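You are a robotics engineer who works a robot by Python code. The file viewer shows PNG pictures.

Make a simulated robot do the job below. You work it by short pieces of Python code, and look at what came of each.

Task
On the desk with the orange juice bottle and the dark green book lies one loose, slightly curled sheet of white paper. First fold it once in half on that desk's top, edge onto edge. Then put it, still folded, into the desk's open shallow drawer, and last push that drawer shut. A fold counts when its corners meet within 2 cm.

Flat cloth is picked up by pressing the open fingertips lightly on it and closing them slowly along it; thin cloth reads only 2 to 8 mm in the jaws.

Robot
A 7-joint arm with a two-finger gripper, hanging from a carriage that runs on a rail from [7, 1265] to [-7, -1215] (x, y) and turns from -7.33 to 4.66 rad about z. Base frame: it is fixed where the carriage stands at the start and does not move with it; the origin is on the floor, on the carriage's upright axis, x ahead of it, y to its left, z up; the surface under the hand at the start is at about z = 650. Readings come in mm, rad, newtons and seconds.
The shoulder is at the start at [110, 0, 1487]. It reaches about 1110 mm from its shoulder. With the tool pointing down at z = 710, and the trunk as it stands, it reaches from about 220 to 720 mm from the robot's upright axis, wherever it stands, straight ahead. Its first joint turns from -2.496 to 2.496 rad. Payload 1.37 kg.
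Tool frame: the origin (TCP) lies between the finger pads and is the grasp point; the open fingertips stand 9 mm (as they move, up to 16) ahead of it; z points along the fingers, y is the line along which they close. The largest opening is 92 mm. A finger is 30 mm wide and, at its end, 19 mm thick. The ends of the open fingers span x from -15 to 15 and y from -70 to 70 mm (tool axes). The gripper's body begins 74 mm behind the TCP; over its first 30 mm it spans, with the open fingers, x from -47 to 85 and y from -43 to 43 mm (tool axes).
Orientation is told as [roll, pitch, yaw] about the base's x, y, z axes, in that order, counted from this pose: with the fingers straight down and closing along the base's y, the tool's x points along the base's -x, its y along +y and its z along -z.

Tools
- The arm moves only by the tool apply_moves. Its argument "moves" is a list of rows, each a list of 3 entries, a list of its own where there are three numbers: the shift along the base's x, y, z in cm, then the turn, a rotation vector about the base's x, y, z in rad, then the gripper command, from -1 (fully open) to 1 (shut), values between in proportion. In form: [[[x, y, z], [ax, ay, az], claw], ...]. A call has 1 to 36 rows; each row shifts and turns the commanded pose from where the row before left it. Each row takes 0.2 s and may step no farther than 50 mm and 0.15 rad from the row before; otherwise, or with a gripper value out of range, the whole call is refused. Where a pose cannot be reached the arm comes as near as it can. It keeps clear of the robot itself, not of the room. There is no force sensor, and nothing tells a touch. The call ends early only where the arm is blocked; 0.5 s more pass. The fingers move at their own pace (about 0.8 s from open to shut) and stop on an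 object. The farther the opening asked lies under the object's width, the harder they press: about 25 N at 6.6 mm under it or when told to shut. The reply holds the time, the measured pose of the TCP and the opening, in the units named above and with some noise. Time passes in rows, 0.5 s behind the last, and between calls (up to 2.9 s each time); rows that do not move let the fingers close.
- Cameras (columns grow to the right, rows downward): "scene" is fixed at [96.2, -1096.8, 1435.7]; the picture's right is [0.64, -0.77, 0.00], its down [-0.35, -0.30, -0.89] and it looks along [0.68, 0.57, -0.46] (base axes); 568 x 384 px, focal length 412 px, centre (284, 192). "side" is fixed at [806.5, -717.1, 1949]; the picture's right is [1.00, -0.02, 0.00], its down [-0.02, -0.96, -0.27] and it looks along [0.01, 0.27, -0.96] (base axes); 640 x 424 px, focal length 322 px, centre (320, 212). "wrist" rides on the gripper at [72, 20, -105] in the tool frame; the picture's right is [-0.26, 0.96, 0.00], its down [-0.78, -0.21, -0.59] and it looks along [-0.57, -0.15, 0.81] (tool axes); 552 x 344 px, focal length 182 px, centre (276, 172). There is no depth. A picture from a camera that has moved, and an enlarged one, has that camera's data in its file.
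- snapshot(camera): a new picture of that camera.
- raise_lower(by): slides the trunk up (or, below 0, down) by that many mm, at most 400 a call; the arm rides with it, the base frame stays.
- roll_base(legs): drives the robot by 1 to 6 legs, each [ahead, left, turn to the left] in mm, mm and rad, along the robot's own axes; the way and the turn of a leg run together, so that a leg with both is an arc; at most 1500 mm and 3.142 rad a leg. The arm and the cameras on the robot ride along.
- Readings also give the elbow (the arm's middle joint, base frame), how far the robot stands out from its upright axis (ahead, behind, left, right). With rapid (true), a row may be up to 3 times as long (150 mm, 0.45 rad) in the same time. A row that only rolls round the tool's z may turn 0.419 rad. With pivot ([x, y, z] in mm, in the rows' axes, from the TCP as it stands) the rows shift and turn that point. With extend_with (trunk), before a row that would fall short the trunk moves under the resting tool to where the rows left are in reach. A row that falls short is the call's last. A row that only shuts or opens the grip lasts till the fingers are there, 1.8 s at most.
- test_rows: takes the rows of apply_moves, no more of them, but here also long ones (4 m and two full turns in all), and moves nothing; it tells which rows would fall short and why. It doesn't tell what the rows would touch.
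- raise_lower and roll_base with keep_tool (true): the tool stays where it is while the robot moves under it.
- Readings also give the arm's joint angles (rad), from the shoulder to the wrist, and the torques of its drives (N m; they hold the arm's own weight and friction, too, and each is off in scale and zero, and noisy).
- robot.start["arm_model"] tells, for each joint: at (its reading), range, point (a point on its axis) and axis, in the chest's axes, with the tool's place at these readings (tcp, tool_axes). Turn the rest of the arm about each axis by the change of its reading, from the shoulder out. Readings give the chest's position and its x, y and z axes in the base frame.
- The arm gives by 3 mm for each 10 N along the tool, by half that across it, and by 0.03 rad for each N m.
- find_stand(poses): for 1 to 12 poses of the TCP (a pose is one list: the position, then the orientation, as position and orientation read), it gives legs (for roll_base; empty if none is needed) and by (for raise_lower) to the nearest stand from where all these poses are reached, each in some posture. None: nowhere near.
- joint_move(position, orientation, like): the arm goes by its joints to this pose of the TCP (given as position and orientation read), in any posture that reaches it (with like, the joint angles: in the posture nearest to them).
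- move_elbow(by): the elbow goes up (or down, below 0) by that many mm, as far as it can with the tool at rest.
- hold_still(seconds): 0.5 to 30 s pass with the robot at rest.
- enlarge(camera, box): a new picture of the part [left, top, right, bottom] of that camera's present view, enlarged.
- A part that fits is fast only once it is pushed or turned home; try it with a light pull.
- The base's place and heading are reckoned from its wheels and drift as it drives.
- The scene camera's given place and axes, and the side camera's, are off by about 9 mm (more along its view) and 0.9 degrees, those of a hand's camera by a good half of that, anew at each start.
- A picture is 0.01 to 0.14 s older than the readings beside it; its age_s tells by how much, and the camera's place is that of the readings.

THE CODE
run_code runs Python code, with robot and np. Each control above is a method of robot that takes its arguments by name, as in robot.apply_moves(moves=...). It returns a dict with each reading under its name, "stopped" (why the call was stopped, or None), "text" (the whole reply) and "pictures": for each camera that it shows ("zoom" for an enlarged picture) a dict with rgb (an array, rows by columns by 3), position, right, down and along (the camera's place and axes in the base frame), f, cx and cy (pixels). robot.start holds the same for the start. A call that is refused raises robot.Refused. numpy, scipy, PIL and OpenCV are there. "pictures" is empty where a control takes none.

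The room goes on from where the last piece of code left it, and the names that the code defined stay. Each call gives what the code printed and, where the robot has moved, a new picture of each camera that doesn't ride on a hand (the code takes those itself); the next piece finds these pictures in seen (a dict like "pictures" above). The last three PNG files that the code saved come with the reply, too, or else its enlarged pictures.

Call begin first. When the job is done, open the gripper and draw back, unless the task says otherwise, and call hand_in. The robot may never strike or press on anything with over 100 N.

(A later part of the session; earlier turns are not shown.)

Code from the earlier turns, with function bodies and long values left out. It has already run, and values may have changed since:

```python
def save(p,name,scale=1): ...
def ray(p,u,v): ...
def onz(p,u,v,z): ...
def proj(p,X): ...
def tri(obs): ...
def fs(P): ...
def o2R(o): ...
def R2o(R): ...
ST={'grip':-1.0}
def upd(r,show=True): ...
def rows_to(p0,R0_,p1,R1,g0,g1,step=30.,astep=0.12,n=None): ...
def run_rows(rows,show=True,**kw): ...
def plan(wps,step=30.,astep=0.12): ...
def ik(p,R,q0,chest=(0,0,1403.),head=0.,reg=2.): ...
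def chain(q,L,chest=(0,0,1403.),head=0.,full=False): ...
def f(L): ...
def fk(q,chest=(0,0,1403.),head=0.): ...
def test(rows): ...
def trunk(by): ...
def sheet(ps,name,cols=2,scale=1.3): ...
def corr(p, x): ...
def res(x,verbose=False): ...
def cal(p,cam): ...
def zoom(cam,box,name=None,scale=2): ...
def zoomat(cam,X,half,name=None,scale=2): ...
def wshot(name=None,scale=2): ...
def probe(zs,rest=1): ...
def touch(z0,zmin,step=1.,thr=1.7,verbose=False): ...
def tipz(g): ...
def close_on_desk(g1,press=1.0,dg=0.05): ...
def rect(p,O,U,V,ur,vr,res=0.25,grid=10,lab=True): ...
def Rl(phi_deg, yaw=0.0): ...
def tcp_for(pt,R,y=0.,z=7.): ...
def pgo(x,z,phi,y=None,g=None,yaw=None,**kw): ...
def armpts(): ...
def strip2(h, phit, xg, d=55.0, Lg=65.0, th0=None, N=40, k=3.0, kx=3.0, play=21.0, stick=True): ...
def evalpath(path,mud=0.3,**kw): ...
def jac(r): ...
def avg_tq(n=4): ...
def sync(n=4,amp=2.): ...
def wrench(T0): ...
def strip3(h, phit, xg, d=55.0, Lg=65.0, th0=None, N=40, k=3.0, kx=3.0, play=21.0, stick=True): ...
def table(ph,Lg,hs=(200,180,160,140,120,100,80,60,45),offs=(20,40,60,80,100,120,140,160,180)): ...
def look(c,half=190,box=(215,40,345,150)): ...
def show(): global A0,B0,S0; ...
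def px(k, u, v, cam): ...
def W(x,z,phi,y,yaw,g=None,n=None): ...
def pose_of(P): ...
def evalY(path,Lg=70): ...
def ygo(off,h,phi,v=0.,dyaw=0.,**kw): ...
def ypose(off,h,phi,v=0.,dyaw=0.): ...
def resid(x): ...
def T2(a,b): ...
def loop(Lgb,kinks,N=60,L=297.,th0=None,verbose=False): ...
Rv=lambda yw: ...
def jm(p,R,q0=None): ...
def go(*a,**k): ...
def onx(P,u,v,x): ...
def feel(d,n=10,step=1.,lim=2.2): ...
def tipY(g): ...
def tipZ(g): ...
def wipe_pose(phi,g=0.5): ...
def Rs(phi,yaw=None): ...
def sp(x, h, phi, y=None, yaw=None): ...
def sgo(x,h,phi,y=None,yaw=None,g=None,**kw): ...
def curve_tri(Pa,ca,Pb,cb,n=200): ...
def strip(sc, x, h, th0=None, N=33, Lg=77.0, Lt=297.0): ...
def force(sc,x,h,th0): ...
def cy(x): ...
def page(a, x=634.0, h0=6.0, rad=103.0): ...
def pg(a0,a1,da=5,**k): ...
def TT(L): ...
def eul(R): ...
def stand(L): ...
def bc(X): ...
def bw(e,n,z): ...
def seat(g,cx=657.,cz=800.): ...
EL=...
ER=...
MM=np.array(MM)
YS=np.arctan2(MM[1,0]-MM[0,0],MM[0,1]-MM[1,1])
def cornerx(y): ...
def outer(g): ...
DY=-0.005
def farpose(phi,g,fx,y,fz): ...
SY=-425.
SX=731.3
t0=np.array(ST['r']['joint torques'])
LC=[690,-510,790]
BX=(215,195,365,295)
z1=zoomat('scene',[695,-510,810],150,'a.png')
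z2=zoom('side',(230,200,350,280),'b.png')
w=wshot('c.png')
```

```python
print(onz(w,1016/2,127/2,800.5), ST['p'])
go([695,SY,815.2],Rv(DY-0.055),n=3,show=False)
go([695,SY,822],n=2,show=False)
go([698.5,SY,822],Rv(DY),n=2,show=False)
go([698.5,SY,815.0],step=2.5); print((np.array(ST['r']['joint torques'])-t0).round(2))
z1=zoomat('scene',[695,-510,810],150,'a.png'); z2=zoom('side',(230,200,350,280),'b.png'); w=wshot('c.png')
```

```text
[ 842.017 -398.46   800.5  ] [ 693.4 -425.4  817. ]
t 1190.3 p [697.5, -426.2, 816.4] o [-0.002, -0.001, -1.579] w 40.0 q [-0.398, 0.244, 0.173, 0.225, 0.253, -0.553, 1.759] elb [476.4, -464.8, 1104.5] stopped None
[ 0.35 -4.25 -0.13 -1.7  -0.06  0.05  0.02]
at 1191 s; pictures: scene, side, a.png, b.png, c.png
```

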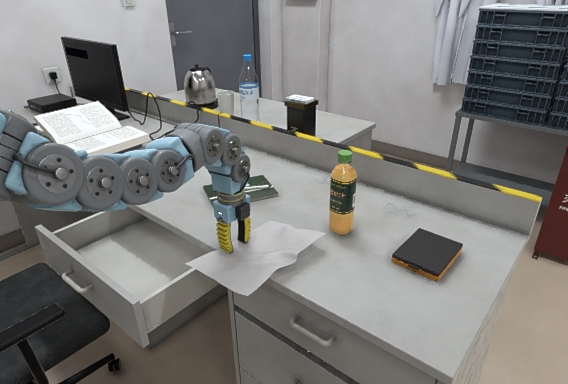

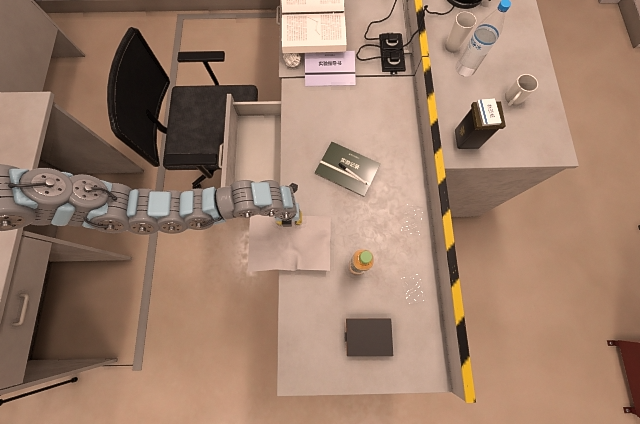

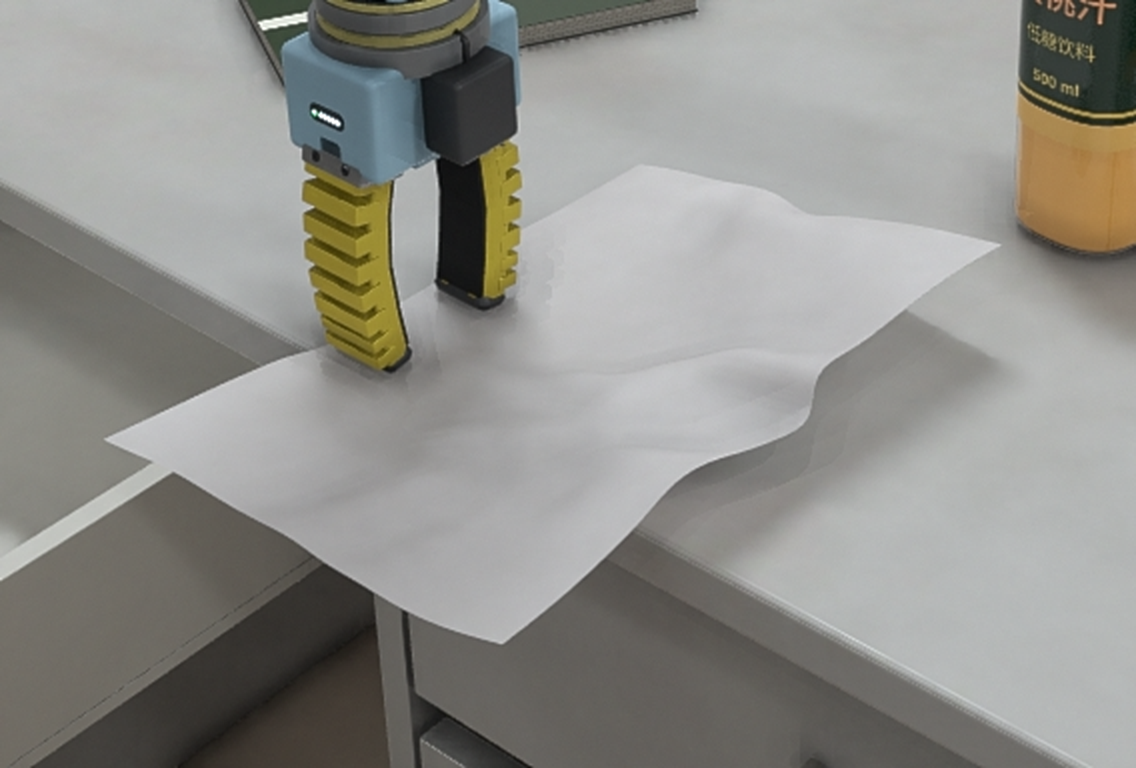

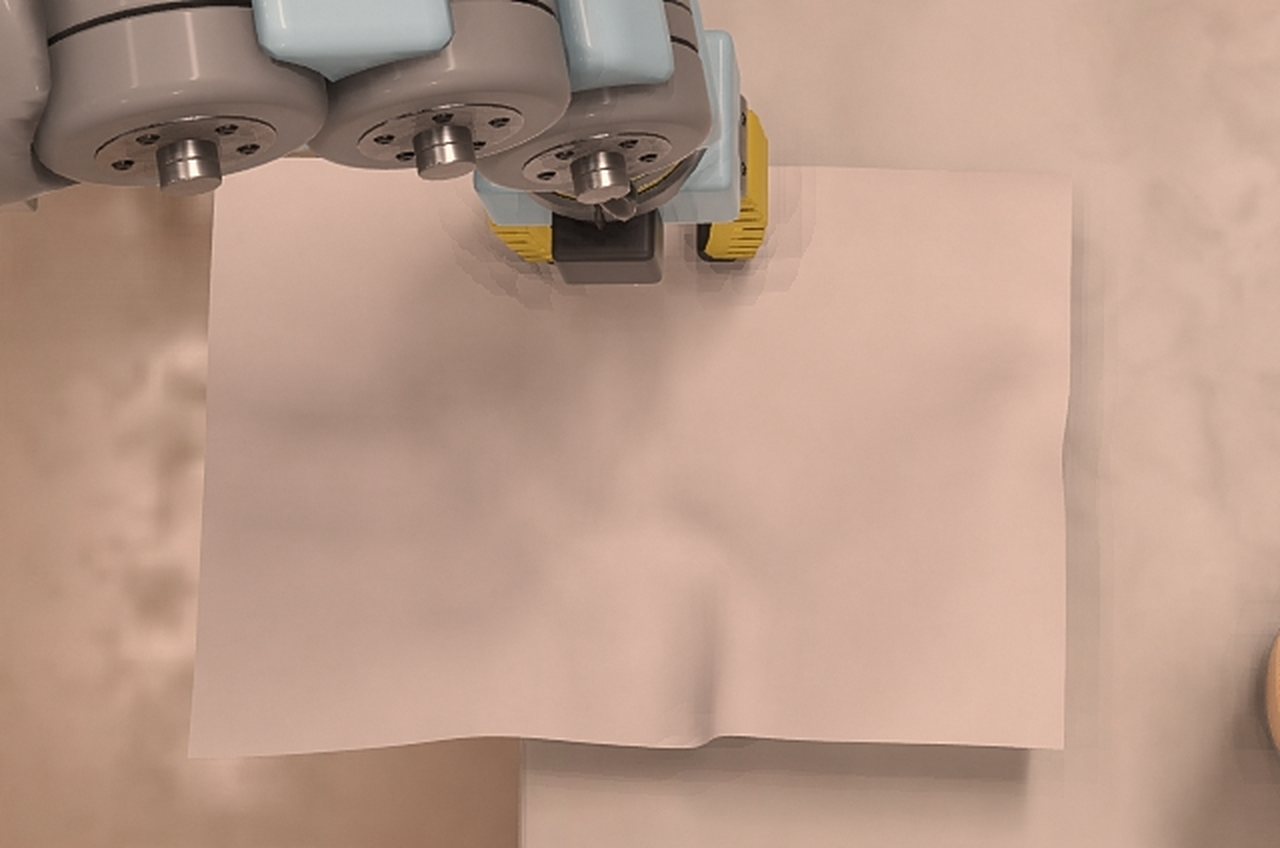

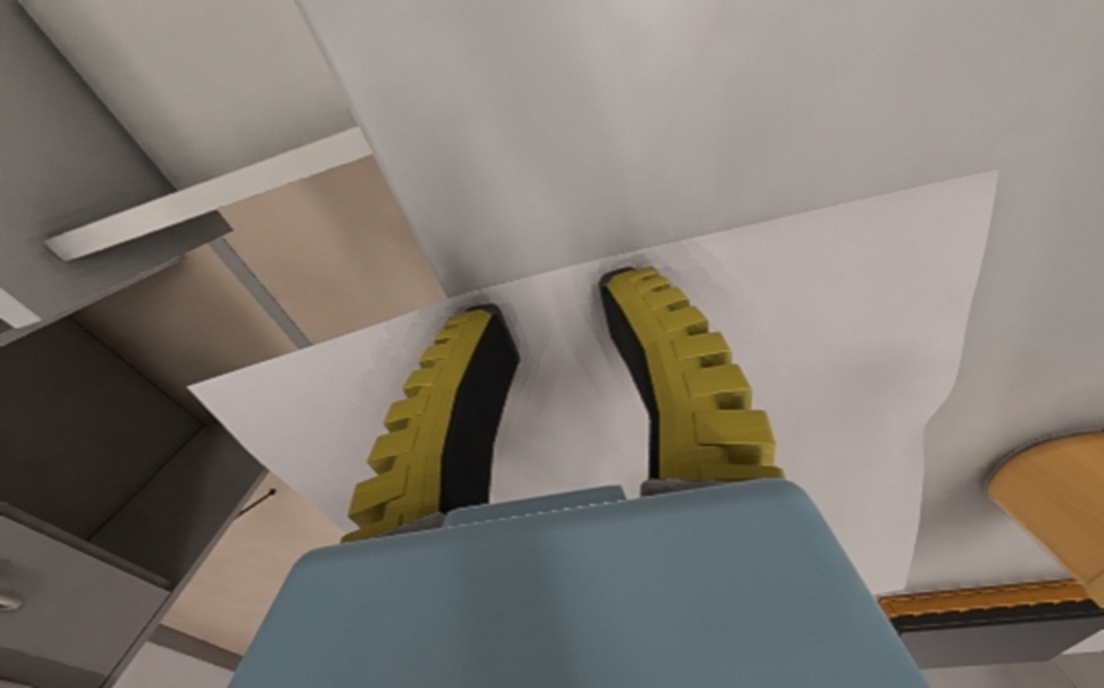

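```python
FL=tri([(w,997/2,169/2),(z2,1072/2,175/2)])[0]; NL=tri([(w,187/2,385/2),(z1,104/2,439/2)])[0]; print(FL,NL,(FL+NL)/2,onz(w,997/2,169/2,800.5),ST['p'])
VX=cornerx(SY)-1.5
go([VX+0.8,SY,815.0],Rv(DY+0.01),step=5.); look(LC,180,BX)
def wipe(phis,fz=799.6,off=0.8):
    wps=[]
    for ph in phis:
        g=0.15 if ph<17 else 0.235 if ph<28 else 0.32 if ph<38 else 0.40
        wps.append((*farpose(ph,g,VX+off+22,SY,fz),g,1))
    rows=plan(wps); t=test(rows)
    if not t.startswith('every'): print(t); raise RuntimeError
    ST['bad']=False; run_rows(rows); print((np.array(ST['r']['joint torques'])-t0).round(2),ST['cp'].round(1))
    if ST['bad']: raise RuntimeError
wipe([2,4,6,8,10,12]); look(LC,180,BX)
wipe([14,16,18,20,22,24]); look(LC,180,BX)
show()
```

```text
[ 848.3 -412.7  798.7] [ 553.5 -403.8  818.1] [ 700.9  -408.25  808.4 ] [ 846.53  -411.739  800.5  ] [ 697.5 -426.2  816.4]
t 1193.3 p [657.5, -425.9, 816.8] o [0.003, -0.002, -1.572] w 40.0 q [-0.363, 0.185, 0.162, 0.311, 0.281, -0.602, 1.822] elb [434.1, -480.3, 1082.4] stopped None
t 1195.1 p [655.9, -426.1, 810.5] o [0.208, -0.001, -1.578] w 40.0 q [-0.361, 0.122, 0.162, 0.374, 0.244, -0.555, 1.894] elb [385.1, -493.9, 1049.8] stopped None
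[ 0.03 -8.4  -0.91 -1.47 -0.16 -0.22 -0.08] [ 654.9 -425.   809.3]
t 1197.2 p [655.6, -425.1, 805.7] o [0.422, -0.004, -1.578] w 34.5 q [-0.384, 0.07, 0.166, 0.407, 0.169, -0.48, 1.963] elb [339.4, -505.0, 1026.9] stopped None
[ -0.03 -13.56  -1.07  -6.06  -0.3   -1.55   0.  ] [ 655.7 -425.   804.4]
at 1198 s; pictures: scene, side, a.png, b.png, c.png
```

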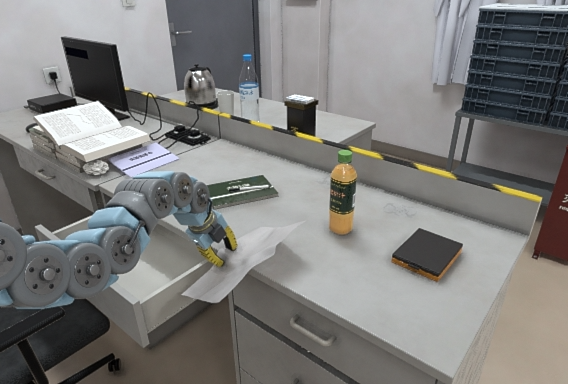

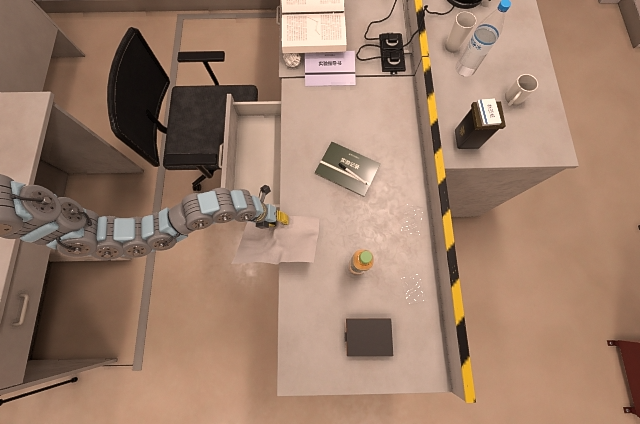

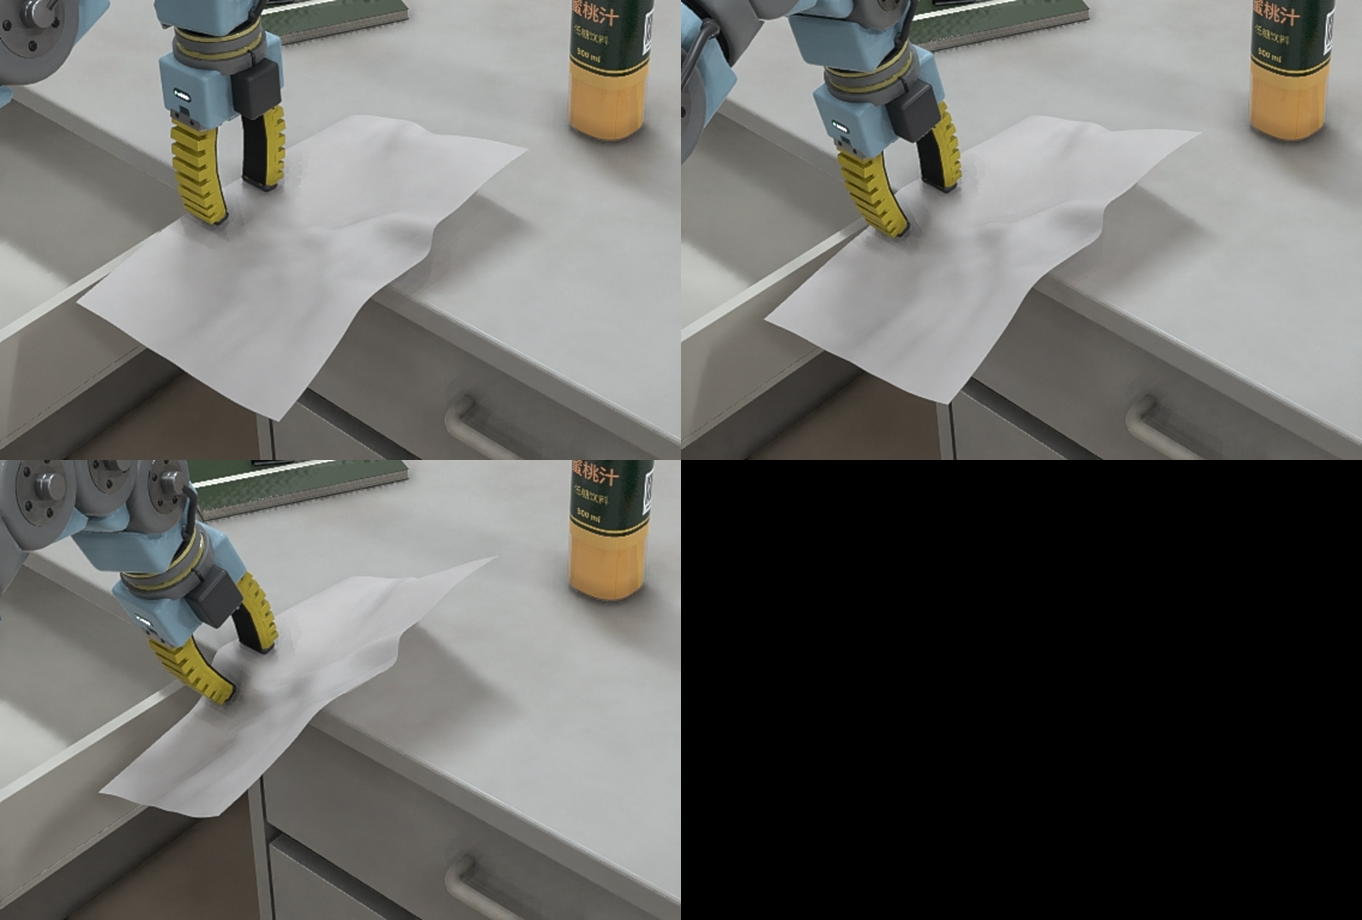

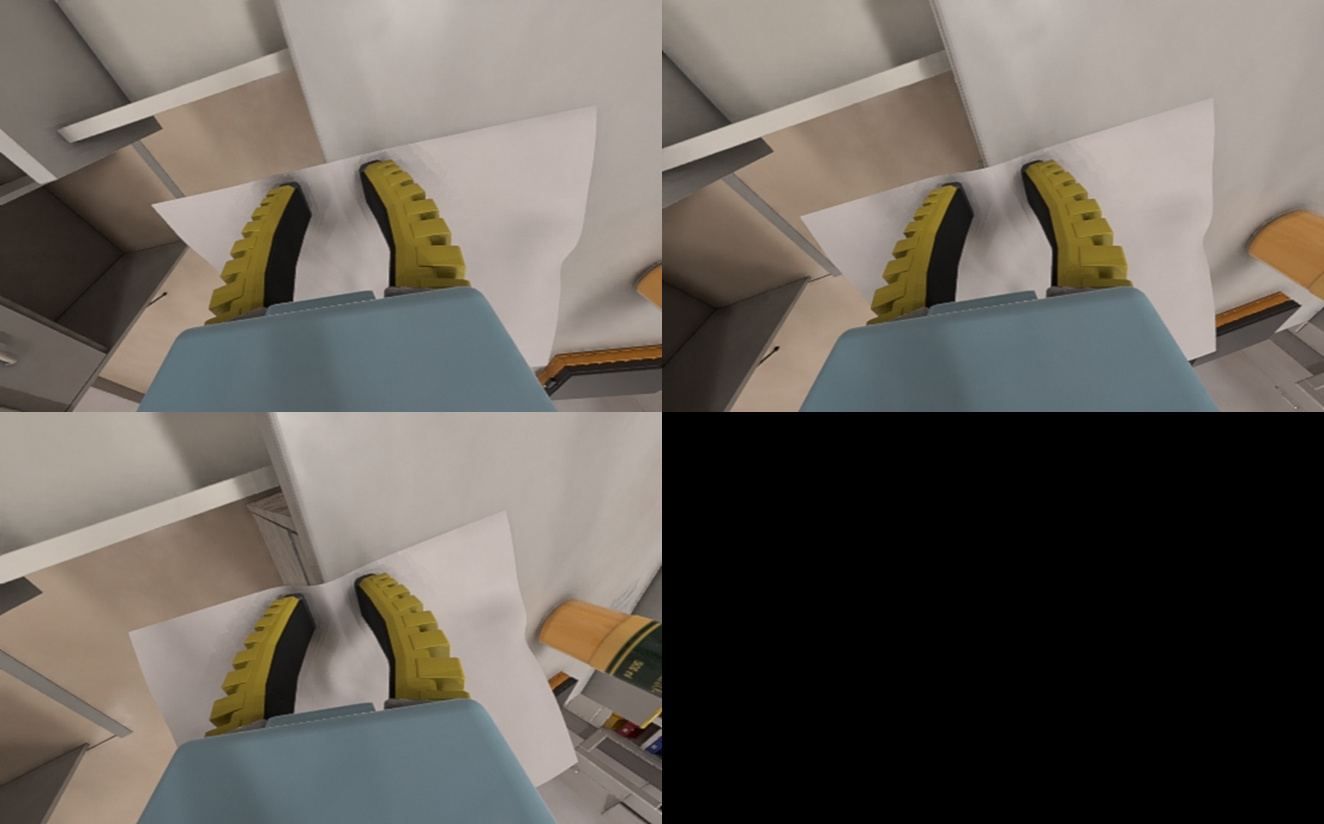

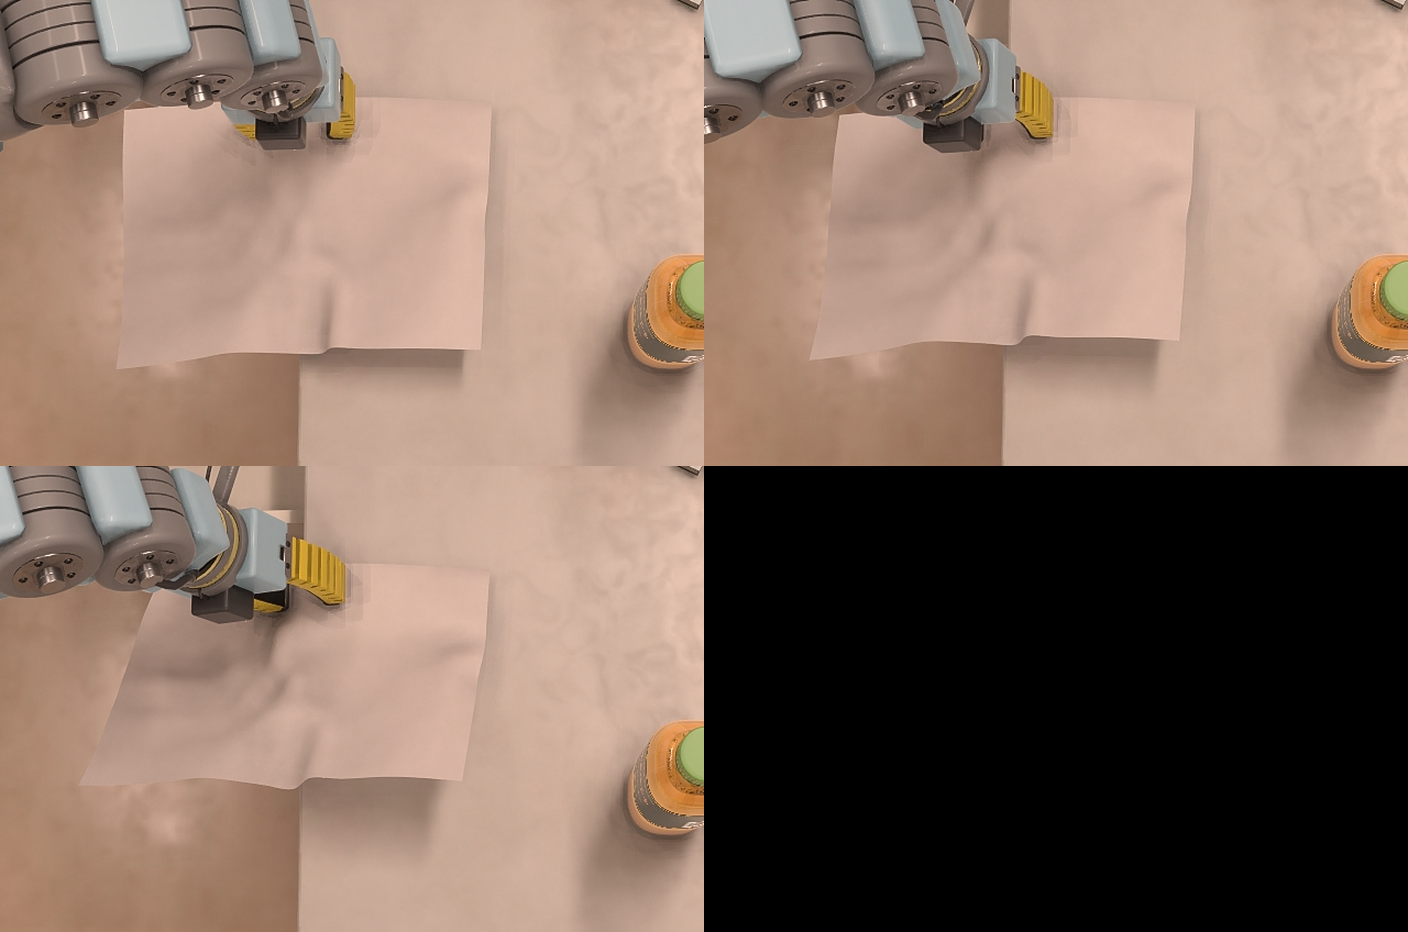

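```python
wipe([22,20,18,16,14,12,10,8,6,4,2,0])
go([VX+0.8,SY,815.0],Rv(DY),n=1,show=False)
go([728,SY,815.0],Rv(0.02),step=5.)
go([728,SY,840],step=5.,show=False); go([680,-400,960],Rl(15,0),step=25.)
z1=zoomat('scene',[735,-520,810],150,'a.png'); z2=zoom('side',(240,203,360,283),'b.png'); w=wshot('c.png')
```

```text
t 1200.8 p [657.8, -424.5, 816.8] o [0.008, 0.0, -1.577] w 39.6 q [-0.344, 0.185, 0.147, 0.312, 0.253, -0.604, 1.82] elb [434.9, -479.5, 1078.7] stopped None
[ 0.69 -4.03 -0.33  0.17 -0.02 -0.21 -0.07] [ 657.5 -425.   815.3]
t 1205.2 p [727.1, -425.3, 817.3] o [-0.005, -0.001, -1.548] w 39.6 q [-0.415, 0.307, 0.173, 0.133, 0.209, -0.494, 1.658] elb [514.0, -448.1, 1137.1] stopped None
t 1208.8 p [679.6, -400.5, 960.2] o [0.266, -0.001, -1.575] w 39.6 q [-0.363, 0.159, 0.208, 0.457, 0.349, -0.681, 1.99] elb [427.0, -490.8, 1121.9] stopped None
at 1209 s; pictures: scene, side, a.png, b.png, c.png
```

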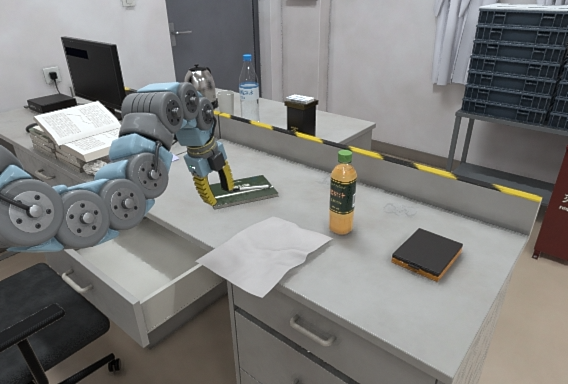

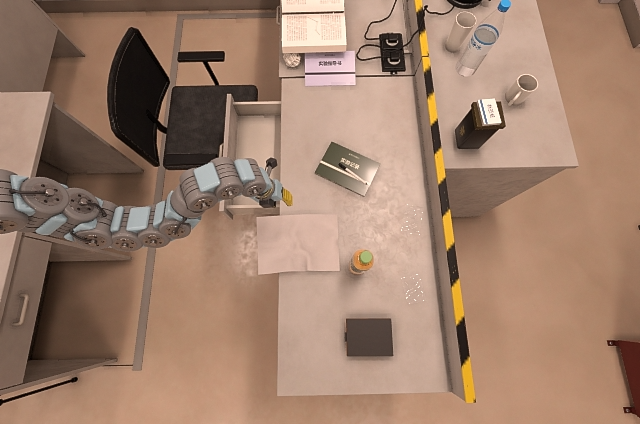

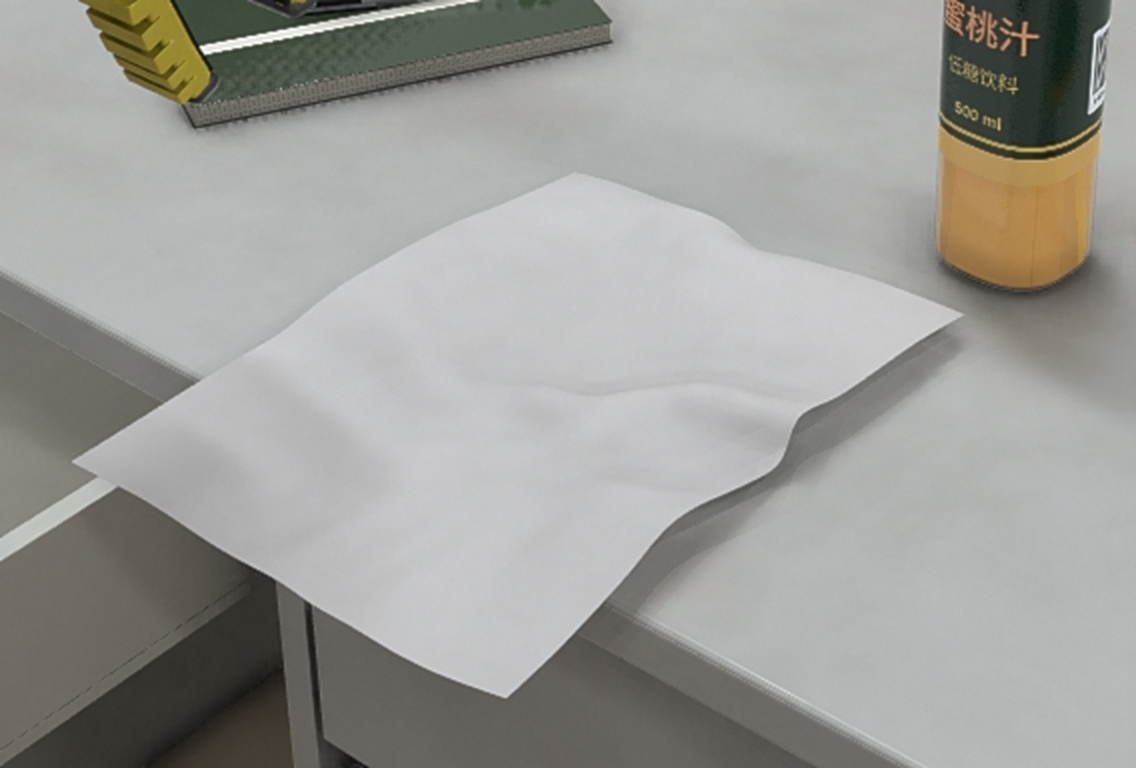

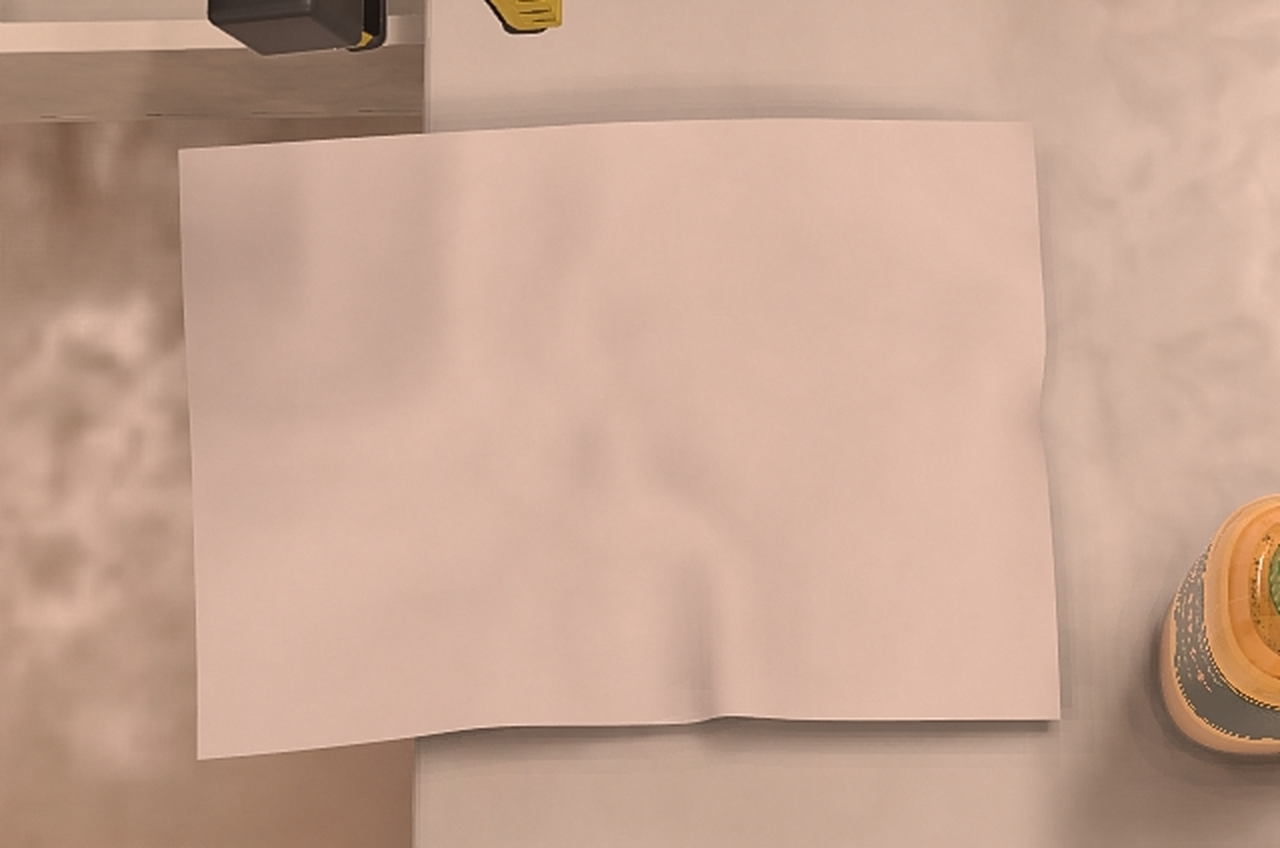

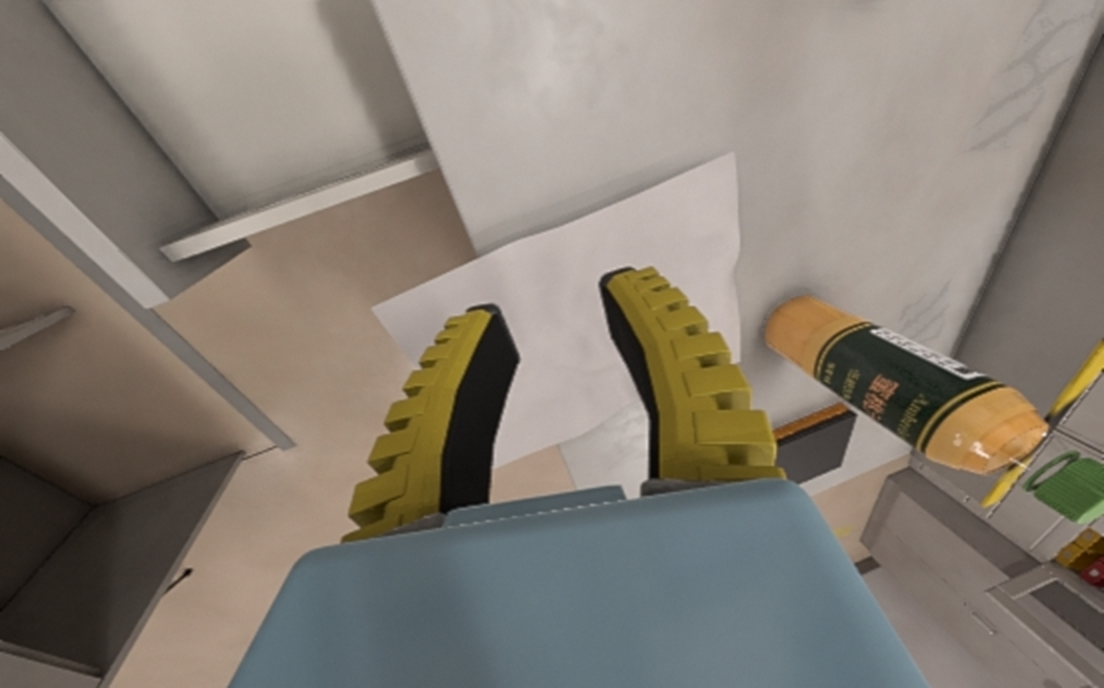

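```python
P=TT([((72,461),(179,150)),((576,173),(1033,123)),((964,314),(1060,719)),((506,697),(198,759)),((280,583),(190,470))]); c=P[:4].mean(0); d=P[1]+P[2]-P[0]-P[3]; PYAW=np.arctan2(d[1],d[0]); print(c,PYAW)
def cy(x): return c[1]+PYAW*(x-c[0])
go([620,-480,980],Rl(40,0),-0.6,step=25.,show=False)
trunk(1485-ST['r']['chest position'][2])
R=Rl(80,PYAW); jm(tcp_for([535,cy(535),900],R),R,[0,-0.1,0,0.4,0,0.0,1.57]); sync()
pgo(540,808,86,y=cy(540),step=20.)
pgo(634,806,86,y=cy(634),step=12.)
LC=[720,-510,840]; BX=(215,195,365,295)
look(LC,190,BX)
pgo(636,806,86,y=cy(636),g=0.2,n=5,show=False); go(g=0.75,n=4,show=False); go(g=0.95,n=3); go(n=2,show=False)
look(LC,190,BX)
pgo(640,860,90,y=cy(640),step=10.); look(LC,190,BX)
show()
```

```text
[[ 576.8 -413.2  816.8    0.2]
 [ 872.1 -406.2  798.1    0.4]
 [ 872.3 -613.6  809.     0.6]
 [ 587.8 -619.5  811.     0.4]
 [ 581.3 -521.8  812.     4. ]]
[ 727.25  -513.125  808.725] 0.022245381243108417
t 1211.4 p [621.4, -479.1, 980.6] o [0.699, 0.003, -1.57] w 74.1 q [-0.147, -0.012, 0.279, 0.586, 0.321, -0.522, 2.061] elb [277.0, -583.6, 1089.1] stopped None
[-1.7, -514.0, 1483.1] [-402.0, 179.0]
like [-0.01 -0.16  0.03  0.45  0.03  0.02  1.6 ] 0.0
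t 1214.7 p [529.3, -519.4, 900.4] o [1.395, 0.002, -1.546] w 74.1 q [-0.009, -0.159, 0.031, 0.452, -0.033, 0.023, 1.663] elb [61.5, -528.5, 998.0] stopped None
sync [-1.875  1.     1.075] [0.497 0.778 0.572] [0. 0. 0.]
t 1218.4 p [532.0, -517.8, 808.1] o [1.502, 0.001, -1.547] w 74.1 q [-0.007, -0.082, 0.014, 0.272, -0.028, 0.22, 1.62] elb [100.0, -521.2, 961.8] stopped None
t 1220.5 p [624.7, -515.2, 806.9] o [1.502, 0.001, -1.547] w 74.1 q [-0.021, 0.003, 0.012, 0.206, -0.017, 0.222, 1.611] elb [191.0, -518.9, 961.3] stopped None
t 1225.4 p [629.8, -515.6, 805.3] o [1.501, 0.002, -1.553] w 3.5 q [-0.014, 0.009, 0.009, 0.201, -0.016, 0.225, 1.6] elb [196.6, -521.9, 959.1] stopped None
t 1227.8 p [633.0, -514.8, 858.9] o [1.574, -0.004, -1.553] w 3.5 q [-0.016, -0.019, 0.01, 0.264, -0.009, 0.192, 1.593] elb [181.8, -520.1, 963.4] stopped None
at 1228 s; pictures: scene, side, a.png, b.png, c.png
```

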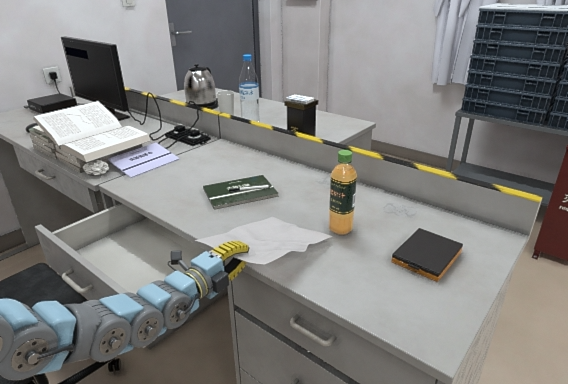

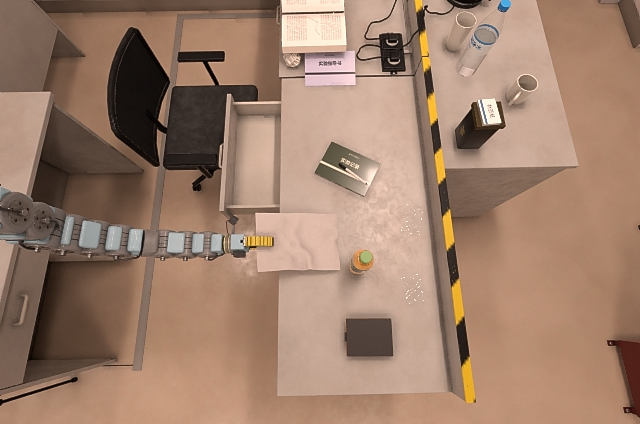

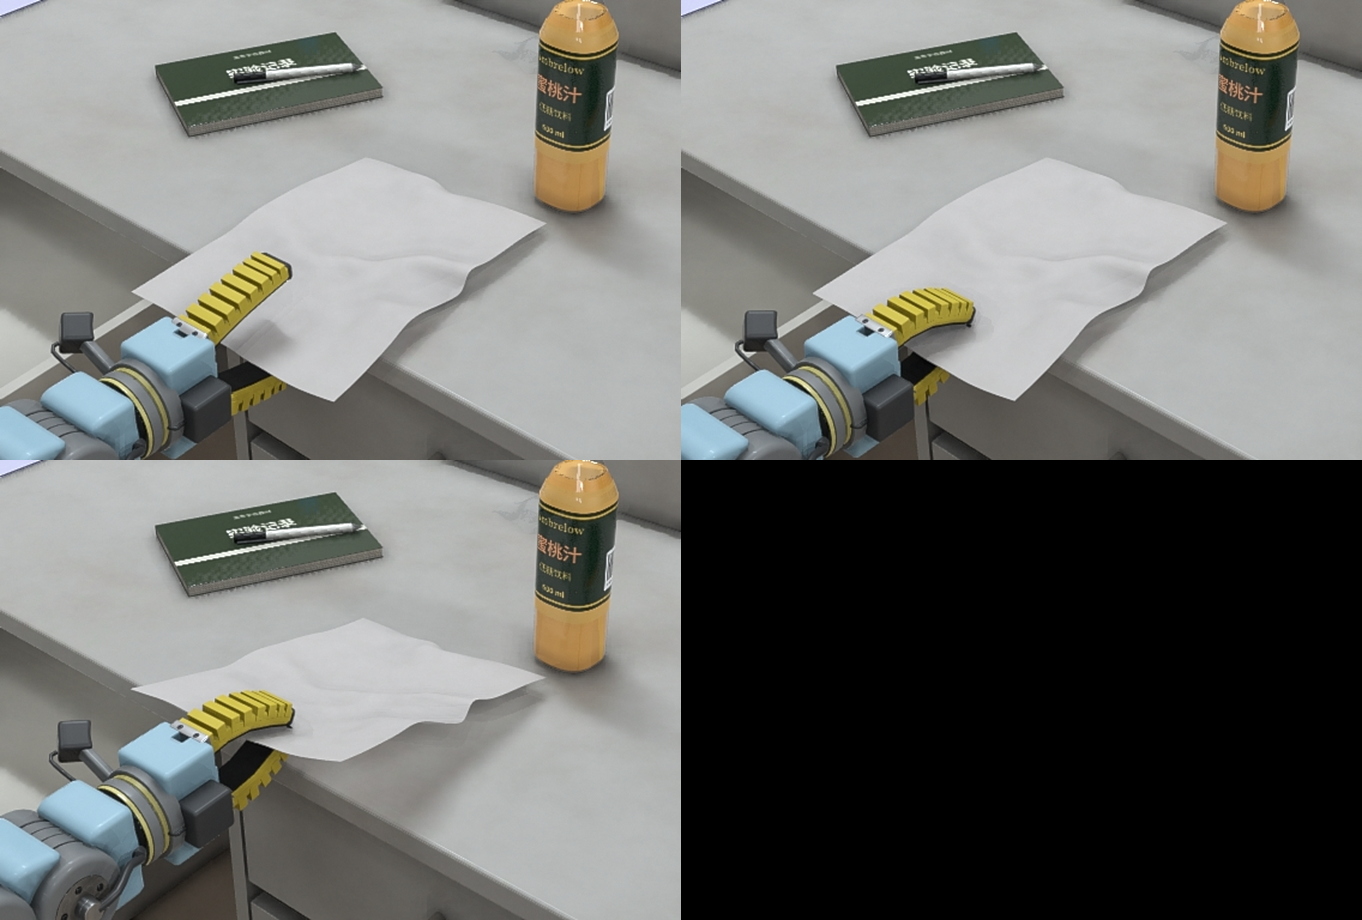

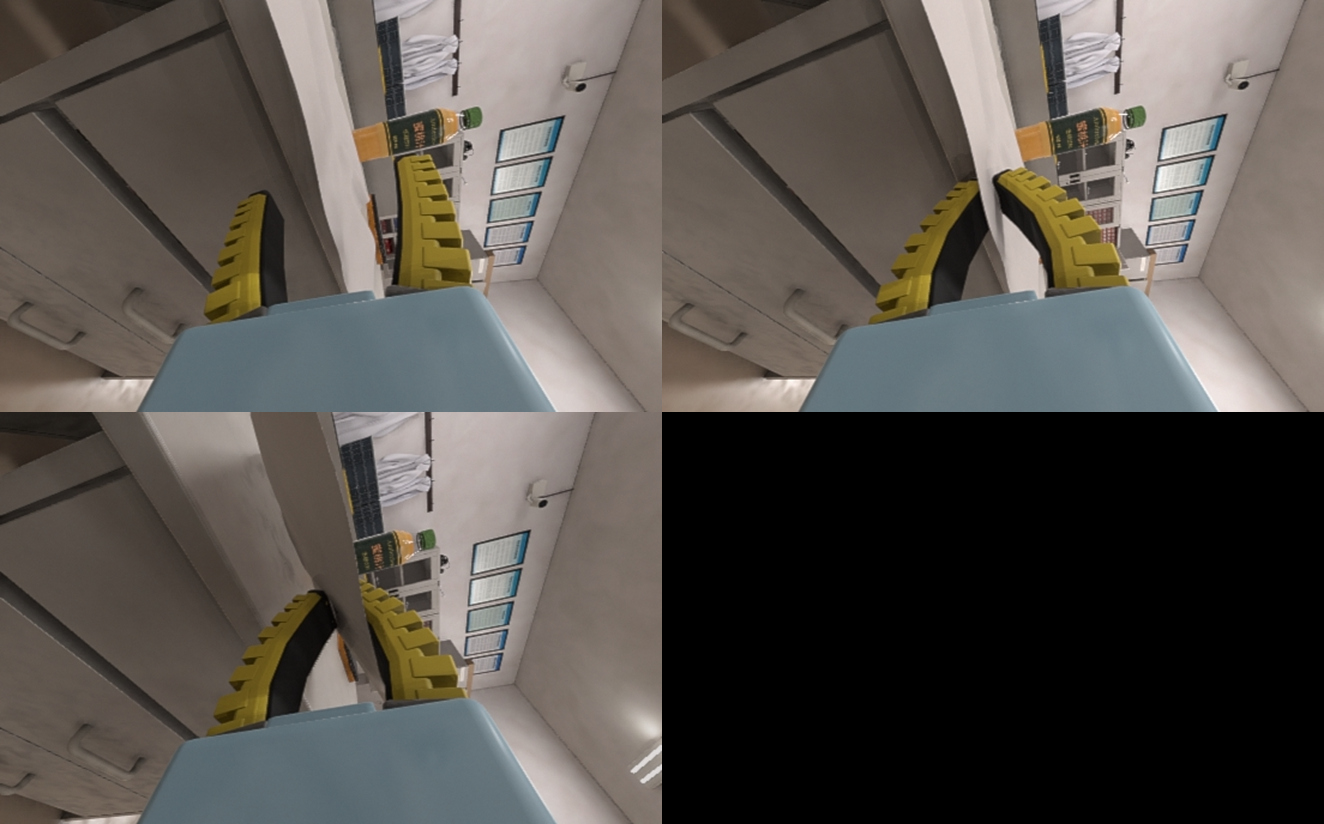

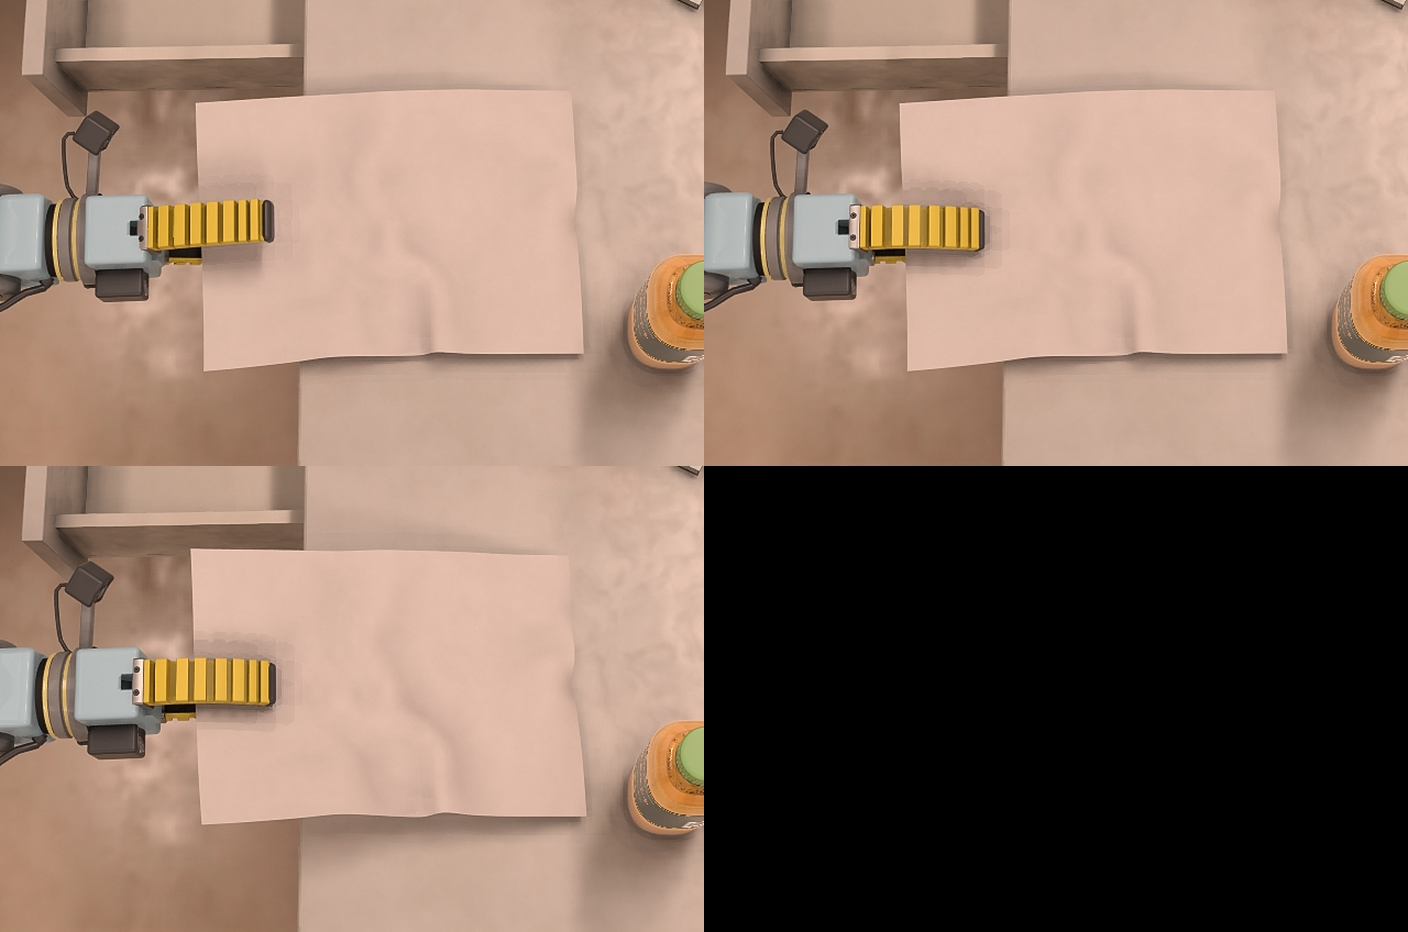

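```python
LC=[740,-510,920]
pgo(665,930,93,y=cy(665),step=12.); look(LC,230,BX)
pgo(690,1000,95,y=cy(690),step=12.,show=False); pgo(700,1060,96,y=cy(700),step=12.); look(LC,230,BX)
show(); print(np.array(armpts()).round().tolist())
```

```text
t 1229.6 p [658.1, -513.4, 929.1] o [1.627, -0.001, -1.552] w 3.5 q [-0.021, -0.03, 0.012, 0.328, 0.007, 0.134, 1.59] elb [189.5, -521.1, 977.9] stopped None
t 1233.9 p [693.4, -513.5, 1058.4] o [1.673, 0.0, -1.556] w 3.5 q [-0.014, -0.03, 0.017, 0.44, 0.037, 0.002, 1.569] elb [218.1, -520.1, 1011.7] stopped None
[[106.0, -514.0, 1570.0], [106.0, -514.0, 1485.0], [104.0, -514.0, 1417.0], [100.0, -515.0, 1349.0], [94.0, -515.0, 1281.0], [88.0, -516.0, 1213.0], [82.0, -518.0, 1145.0], [105.0, -520.0, 1081.0], [154.0, -521.0, 1033.0], [218.0, -521.0, 1011.0], [286.0, -520.0, 1017.0], [346.0, -519.0, 1023.0], [414.0, -518.0, 1030.0], [482.0, -517.0, 1037.0], [541.0, -516.0, 1043.0]]
at 1234 s; pictures: scene, side, a.png, b.png, c.png
```

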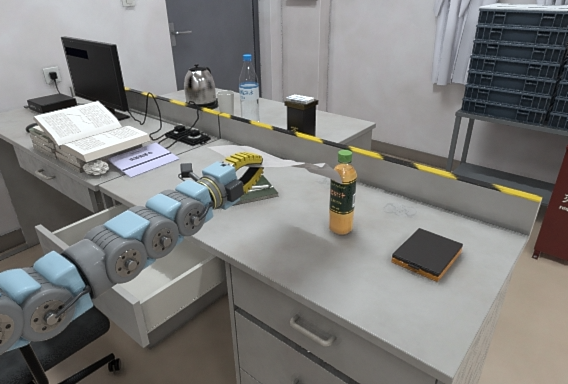

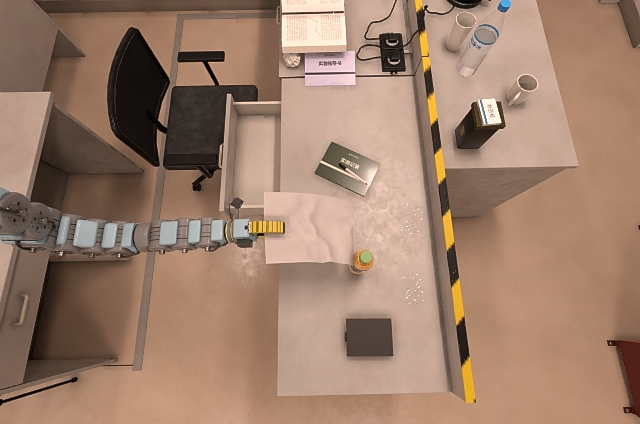

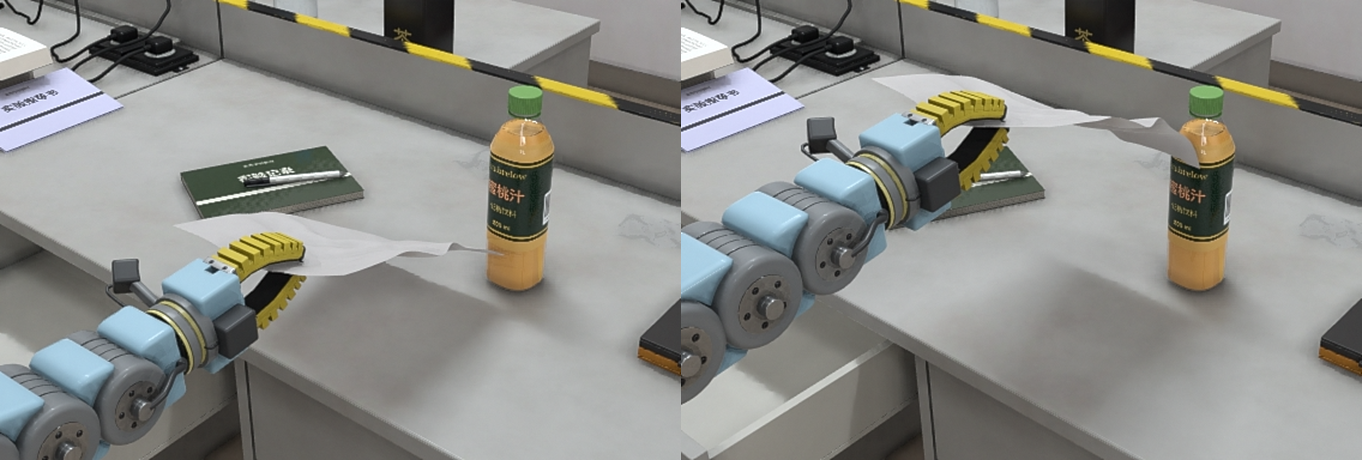

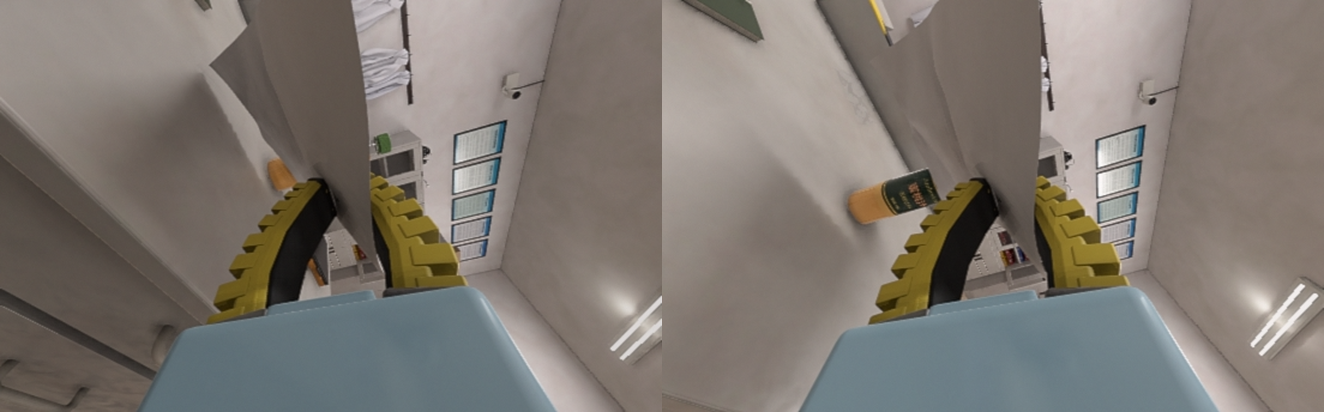

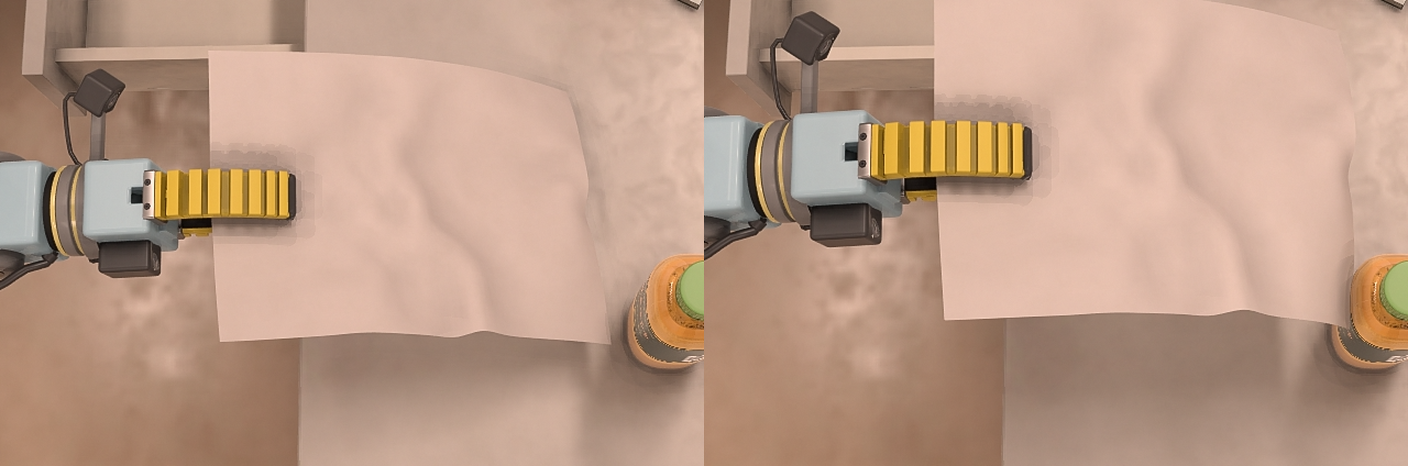

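```python
pgo(660,1060,96,y=cy(660),step=10.,show=False)
r=robot.roll_base(legs=[[0,500,0]]); upd(r); print(r['robot x, y, heading'])
ST['cp']=ST['p'].copy(); ST['cR']=ST['R'].copy(); sync()
z1=zoomat('scene',[740,-20,930],230,'a.png'); z2=zoom('side',(205,50,405,180),'b.png'); w=wshot('c.png')
for pt in ([15,12,12],[-15,12,12]): X=ST['p']+ST['R']@np.array(pt); print(X.round(1),np.round(2*proj(z2,X)),np.round(2*proj(z1,X)))
```

```text
t 1238.9 p [657.3, -16.6, 1059.3] o [1.674, 0.0, -1.556] w 3.5 q [-0.01, -0.068, 0.017, 0.469, 0.047, 0.0, 1.56] elb [180.4, -23.7, 1007.9] stopped None
[-2.6, -17.9, -0.006]
sync [ 0.925  0.875 -1.4  ] [0.426 0.46  0.834] [-0.001  0.     0.001]
[ 669.2   -0.4 1071.6] [439. 155.] [395. 178.]
[ 669.8  -30.4 1071.6] [439. 206.] [426. 188.]
at 1241 s; pictures: scene, side, a.png, b.png, c.png
```

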